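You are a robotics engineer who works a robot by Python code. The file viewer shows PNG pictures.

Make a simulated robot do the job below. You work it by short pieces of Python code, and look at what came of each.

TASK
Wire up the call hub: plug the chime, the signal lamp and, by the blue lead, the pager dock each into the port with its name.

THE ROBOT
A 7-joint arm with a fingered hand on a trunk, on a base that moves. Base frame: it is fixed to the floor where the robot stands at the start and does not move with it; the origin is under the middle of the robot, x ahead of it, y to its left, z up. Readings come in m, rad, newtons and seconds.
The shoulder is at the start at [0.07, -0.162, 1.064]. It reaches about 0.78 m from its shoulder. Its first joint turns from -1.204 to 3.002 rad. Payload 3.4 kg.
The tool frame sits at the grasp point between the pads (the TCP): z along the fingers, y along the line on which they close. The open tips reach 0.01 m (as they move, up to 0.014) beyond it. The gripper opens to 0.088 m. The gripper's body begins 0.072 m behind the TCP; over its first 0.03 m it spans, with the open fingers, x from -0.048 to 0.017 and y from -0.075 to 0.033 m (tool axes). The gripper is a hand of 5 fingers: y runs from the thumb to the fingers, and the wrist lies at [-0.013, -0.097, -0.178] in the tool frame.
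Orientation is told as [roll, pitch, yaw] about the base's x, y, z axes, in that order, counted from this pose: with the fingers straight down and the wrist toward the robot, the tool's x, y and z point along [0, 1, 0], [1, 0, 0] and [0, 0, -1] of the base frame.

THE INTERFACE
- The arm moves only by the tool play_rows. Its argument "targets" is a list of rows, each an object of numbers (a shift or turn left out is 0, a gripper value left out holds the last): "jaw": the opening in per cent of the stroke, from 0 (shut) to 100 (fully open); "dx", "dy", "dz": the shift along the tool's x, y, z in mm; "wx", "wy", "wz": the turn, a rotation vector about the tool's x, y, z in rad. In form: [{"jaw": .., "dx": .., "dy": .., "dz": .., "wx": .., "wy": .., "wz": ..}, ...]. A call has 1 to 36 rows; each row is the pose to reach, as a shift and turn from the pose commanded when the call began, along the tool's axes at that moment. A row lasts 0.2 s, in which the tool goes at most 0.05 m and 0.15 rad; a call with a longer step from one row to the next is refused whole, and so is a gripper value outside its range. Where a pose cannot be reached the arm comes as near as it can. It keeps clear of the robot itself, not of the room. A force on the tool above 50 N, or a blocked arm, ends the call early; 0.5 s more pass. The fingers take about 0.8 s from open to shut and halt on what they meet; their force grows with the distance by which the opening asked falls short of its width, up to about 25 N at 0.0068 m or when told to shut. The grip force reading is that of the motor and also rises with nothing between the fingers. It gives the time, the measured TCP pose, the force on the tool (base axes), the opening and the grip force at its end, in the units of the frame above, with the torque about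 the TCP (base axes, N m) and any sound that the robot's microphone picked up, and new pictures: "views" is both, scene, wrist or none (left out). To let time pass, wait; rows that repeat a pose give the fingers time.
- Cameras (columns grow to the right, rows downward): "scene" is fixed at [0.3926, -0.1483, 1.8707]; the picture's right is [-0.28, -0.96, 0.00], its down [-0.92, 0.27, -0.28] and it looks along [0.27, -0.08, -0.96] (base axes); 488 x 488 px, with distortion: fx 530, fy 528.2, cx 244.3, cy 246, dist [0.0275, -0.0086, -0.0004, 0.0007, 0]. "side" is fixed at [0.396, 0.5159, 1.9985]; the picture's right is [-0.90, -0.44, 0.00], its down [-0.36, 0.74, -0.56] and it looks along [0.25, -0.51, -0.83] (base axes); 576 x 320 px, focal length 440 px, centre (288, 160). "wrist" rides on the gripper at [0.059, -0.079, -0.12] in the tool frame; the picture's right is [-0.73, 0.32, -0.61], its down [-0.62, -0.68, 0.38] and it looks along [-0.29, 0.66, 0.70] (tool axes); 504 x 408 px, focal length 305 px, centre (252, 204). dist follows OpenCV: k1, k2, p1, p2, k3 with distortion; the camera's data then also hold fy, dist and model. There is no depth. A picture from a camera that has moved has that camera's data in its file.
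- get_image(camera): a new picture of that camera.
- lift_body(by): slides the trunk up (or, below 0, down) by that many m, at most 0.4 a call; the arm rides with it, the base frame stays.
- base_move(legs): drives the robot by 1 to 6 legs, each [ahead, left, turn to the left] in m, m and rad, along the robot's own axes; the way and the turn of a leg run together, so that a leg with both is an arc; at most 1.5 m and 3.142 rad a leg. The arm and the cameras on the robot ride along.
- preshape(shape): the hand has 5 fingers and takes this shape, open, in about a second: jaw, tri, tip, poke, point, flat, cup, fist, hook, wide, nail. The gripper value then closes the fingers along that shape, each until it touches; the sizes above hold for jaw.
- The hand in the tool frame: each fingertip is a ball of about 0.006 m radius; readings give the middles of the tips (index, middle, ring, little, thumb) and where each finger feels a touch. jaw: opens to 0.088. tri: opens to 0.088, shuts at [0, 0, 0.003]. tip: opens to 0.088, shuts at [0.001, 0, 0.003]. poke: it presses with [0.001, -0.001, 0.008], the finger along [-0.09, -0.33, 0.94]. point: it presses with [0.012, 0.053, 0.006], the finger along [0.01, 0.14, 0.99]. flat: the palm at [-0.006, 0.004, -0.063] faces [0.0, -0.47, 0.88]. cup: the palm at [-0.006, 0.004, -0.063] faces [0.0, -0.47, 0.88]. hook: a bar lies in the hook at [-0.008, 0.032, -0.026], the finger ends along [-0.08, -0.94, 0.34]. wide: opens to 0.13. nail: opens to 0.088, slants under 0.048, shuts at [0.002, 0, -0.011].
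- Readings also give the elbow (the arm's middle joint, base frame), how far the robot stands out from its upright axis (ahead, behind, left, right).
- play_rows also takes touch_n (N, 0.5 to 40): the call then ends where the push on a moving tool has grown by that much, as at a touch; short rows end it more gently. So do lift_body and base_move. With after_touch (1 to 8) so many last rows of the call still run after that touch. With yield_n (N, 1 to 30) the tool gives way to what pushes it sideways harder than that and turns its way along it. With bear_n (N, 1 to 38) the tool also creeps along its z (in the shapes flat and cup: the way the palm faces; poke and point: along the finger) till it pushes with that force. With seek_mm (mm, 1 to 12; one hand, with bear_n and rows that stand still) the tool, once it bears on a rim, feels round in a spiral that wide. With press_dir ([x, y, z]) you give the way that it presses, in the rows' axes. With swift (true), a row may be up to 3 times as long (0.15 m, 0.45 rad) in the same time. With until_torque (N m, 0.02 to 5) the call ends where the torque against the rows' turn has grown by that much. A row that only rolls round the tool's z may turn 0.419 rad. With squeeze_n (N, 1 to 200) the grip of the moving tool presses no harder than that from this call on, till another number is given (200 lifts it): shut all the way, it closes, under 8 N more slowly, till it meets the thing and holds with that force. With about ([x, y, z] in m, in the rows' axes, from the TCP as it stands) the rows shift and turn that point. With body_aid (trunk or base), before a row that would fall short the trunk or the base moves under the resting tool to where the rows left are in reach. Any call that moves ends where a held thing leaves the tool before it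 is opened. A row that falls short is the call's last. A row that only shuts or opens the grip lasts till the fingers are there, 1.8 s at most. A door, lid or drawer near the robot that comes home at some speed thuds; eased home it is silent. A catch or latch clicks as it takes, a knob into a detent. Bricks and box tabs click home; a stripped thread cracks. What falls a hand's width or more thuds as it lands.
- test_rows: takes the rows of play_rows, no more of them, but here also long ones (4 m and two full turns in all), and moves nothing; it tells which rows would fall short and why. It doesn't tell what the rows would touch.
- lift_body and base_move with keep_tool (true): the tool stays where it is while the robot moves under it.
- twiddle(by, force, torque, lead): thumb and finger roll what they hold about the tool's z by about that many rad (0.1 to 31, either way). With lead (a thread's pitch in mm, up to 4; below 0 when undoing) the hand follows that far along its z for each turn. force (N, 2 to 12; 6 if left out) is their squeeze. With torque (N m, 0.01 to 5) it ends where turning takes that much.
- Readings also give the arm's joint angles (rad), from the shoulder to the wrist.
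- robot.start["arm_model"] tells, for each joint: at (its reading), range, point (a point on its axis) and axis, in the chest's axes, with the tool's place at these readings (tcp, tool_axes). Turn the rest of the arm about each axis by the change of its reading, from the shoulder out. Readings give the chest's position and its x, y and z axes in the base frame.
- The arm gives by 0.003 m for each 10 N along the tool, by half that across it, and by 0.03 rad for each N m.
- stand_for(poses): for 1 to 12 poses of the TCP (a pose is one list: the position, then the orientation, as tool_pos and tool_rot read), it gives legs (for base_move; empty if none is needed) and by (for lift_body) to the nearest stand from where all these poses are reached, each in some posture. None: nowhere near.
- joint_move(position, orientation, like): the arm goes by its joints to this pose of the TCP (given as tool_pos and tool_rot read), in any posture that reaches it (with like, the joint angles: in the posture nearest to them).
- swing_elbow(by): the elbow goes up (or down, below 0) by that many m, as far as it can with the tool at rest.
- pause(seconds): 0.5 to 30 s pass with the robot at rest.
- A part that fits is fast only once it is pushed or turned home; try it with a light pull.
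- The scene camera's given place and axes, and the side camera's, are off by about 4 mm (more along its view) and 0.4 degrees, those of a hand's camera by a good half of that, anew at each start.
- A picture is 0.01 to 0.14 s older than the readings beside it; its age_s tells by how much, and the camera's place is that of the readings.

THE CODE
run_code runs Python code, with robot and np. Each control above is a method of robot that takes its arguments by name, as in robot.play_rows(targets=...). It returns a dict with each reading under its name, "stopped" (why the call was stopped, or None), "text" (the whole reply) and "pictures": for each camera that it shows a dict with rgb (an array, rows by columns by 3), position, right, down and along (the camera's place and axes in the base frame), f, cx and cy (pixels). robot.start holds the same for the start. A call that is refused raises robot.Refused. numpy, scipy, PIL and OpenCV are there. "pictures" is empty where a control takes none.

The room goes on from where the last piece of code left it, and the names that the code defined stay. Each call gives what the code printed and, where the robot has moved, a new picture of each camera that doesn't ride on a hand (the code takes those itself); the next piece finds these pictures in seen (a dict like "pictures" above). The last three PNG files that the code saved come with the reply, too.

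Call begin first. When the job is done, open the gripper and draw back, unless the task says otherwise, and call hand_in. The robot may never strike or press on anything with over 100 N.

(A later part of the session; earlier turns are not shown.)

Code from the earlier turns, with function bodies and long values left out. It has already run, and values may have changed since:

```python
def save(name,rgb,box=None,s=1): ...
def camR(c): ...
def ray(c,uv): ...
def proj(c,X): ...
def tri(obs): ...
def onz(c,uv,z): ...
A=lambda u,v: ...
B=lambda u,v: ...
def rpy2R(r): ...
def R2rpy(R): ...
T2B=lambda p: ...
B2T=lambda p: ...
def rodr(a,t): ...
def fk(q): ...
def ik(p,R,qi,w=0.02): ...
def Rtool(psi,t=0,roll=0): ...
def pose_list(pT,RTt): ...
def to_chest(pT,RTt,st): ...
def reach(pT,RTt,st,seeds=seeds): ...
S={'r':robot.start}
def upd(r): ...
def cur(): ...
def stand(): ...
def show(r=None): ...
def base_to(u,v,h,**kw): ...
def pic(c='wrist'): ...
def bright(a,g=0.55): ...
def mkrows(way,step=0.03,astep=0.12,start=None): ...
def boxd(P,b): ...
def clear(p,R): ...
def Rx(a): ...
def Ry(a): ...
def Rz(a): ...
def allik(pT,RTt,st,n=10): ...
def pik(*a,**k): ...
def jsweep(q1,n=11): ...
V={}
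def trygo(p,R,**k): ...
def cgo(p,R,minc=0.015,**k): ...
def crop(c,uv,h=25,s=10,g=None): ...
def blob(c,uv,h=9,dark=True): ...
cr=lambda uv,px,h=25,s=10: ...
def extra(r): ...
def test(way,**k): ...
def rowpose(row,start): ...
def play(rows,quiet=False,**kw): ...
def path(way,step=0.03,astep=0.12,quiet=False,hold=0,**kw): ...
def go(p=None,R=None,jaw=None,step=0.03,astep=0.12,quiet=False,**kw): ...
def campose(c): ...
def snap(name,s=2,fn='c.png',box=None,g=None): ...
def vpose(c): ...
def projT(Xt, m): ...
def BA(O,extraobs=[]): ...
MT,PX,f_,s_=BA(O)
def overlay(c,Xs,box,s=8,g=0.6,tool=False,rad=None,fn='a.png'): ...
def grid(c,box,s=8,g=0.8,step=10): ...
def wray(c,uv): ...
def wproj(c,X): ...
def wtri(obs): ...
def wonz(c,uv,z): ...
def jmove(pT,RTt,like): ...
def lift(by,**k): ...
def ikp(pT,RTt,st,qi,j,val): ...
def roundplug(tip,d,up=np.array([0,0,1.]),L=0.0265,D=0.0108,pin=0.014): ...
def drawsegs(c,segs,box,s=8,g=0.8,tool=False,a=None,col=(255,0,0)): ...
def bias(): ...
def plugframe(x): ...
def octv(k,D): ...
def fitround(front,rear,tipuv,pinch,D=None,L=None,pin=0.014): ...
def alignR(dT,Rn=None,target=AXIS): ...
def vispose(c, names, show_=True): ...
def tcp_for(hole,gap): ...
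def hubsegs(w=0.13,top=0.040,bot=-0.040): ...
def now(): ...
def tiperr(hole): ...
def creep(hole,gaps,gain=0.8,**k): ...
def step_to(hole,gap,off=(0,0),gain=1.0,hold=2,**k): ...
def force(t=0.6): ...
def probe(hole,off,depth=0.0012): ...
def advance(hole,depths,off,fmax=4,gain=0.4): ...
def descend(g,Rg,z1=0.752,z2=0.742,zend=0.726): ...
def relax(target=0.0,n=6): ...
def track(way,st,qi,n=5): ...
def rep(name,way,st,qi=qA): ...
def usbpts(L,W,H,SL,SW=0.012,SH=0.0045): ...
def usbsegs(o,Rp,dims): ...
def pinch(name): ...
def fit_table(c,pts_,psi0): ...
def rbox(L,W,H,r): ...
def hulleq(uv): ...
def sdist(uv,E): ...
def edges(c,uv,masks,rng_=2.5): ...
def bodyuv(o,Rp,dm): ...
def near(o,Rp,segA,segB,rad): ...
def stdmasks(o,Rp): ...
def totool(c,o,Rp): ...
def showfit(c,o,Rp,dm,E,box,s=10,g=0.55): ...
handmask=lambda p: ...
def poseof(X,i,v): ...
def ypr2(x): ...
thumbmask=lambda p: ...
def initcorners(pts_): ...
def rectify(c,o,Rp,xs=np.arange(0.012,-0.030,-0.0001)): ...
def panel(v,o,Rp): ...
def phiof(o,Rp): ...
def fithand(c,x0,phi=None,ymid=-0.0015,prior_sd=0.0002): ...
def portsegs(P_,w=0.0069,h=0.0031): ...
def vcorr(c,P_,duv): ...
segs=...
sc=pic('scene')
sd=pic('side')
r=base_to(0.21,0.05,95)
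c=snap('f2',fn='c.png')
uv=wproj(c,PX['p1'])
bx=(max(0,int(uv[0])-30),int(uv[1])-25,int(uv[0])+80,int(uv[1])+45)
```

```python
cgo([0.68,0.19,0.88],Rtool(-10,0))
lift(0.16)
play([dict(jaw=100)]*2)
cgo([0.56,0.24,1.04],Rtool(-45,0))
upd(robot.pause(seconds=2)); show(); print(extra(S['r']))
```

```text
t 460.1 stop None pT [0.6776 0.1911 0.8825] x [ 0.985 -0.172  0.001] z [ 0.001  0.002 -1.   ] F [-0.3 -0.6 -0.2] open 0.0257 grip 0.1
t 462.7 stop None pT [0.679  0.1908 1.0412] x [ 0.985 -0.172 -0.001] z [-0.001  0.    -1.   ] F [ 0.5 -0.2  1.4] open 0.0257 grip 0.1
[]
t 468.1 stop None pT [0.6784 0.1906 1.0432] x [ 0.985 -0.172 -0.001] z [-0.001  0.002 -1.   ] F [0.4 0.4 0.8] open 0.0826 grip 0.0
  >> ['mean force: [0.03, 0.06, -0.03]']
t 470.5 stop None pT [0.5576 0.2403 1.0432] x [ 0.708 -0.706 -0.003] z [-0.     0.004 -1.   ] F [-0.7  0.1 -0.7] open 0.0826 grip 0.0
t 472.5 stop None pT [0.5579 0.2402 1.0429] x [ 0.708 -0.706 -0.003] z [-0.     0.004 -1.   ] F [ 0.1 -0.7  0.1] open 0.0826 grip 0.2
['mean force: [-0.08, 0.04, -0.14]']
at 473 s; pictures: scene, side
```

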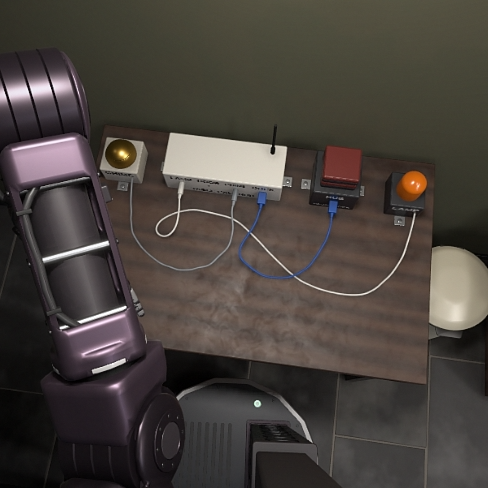

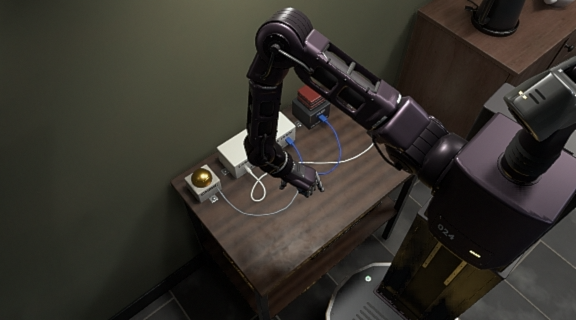

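Request:
hand_in()

```text
Handed in.
```

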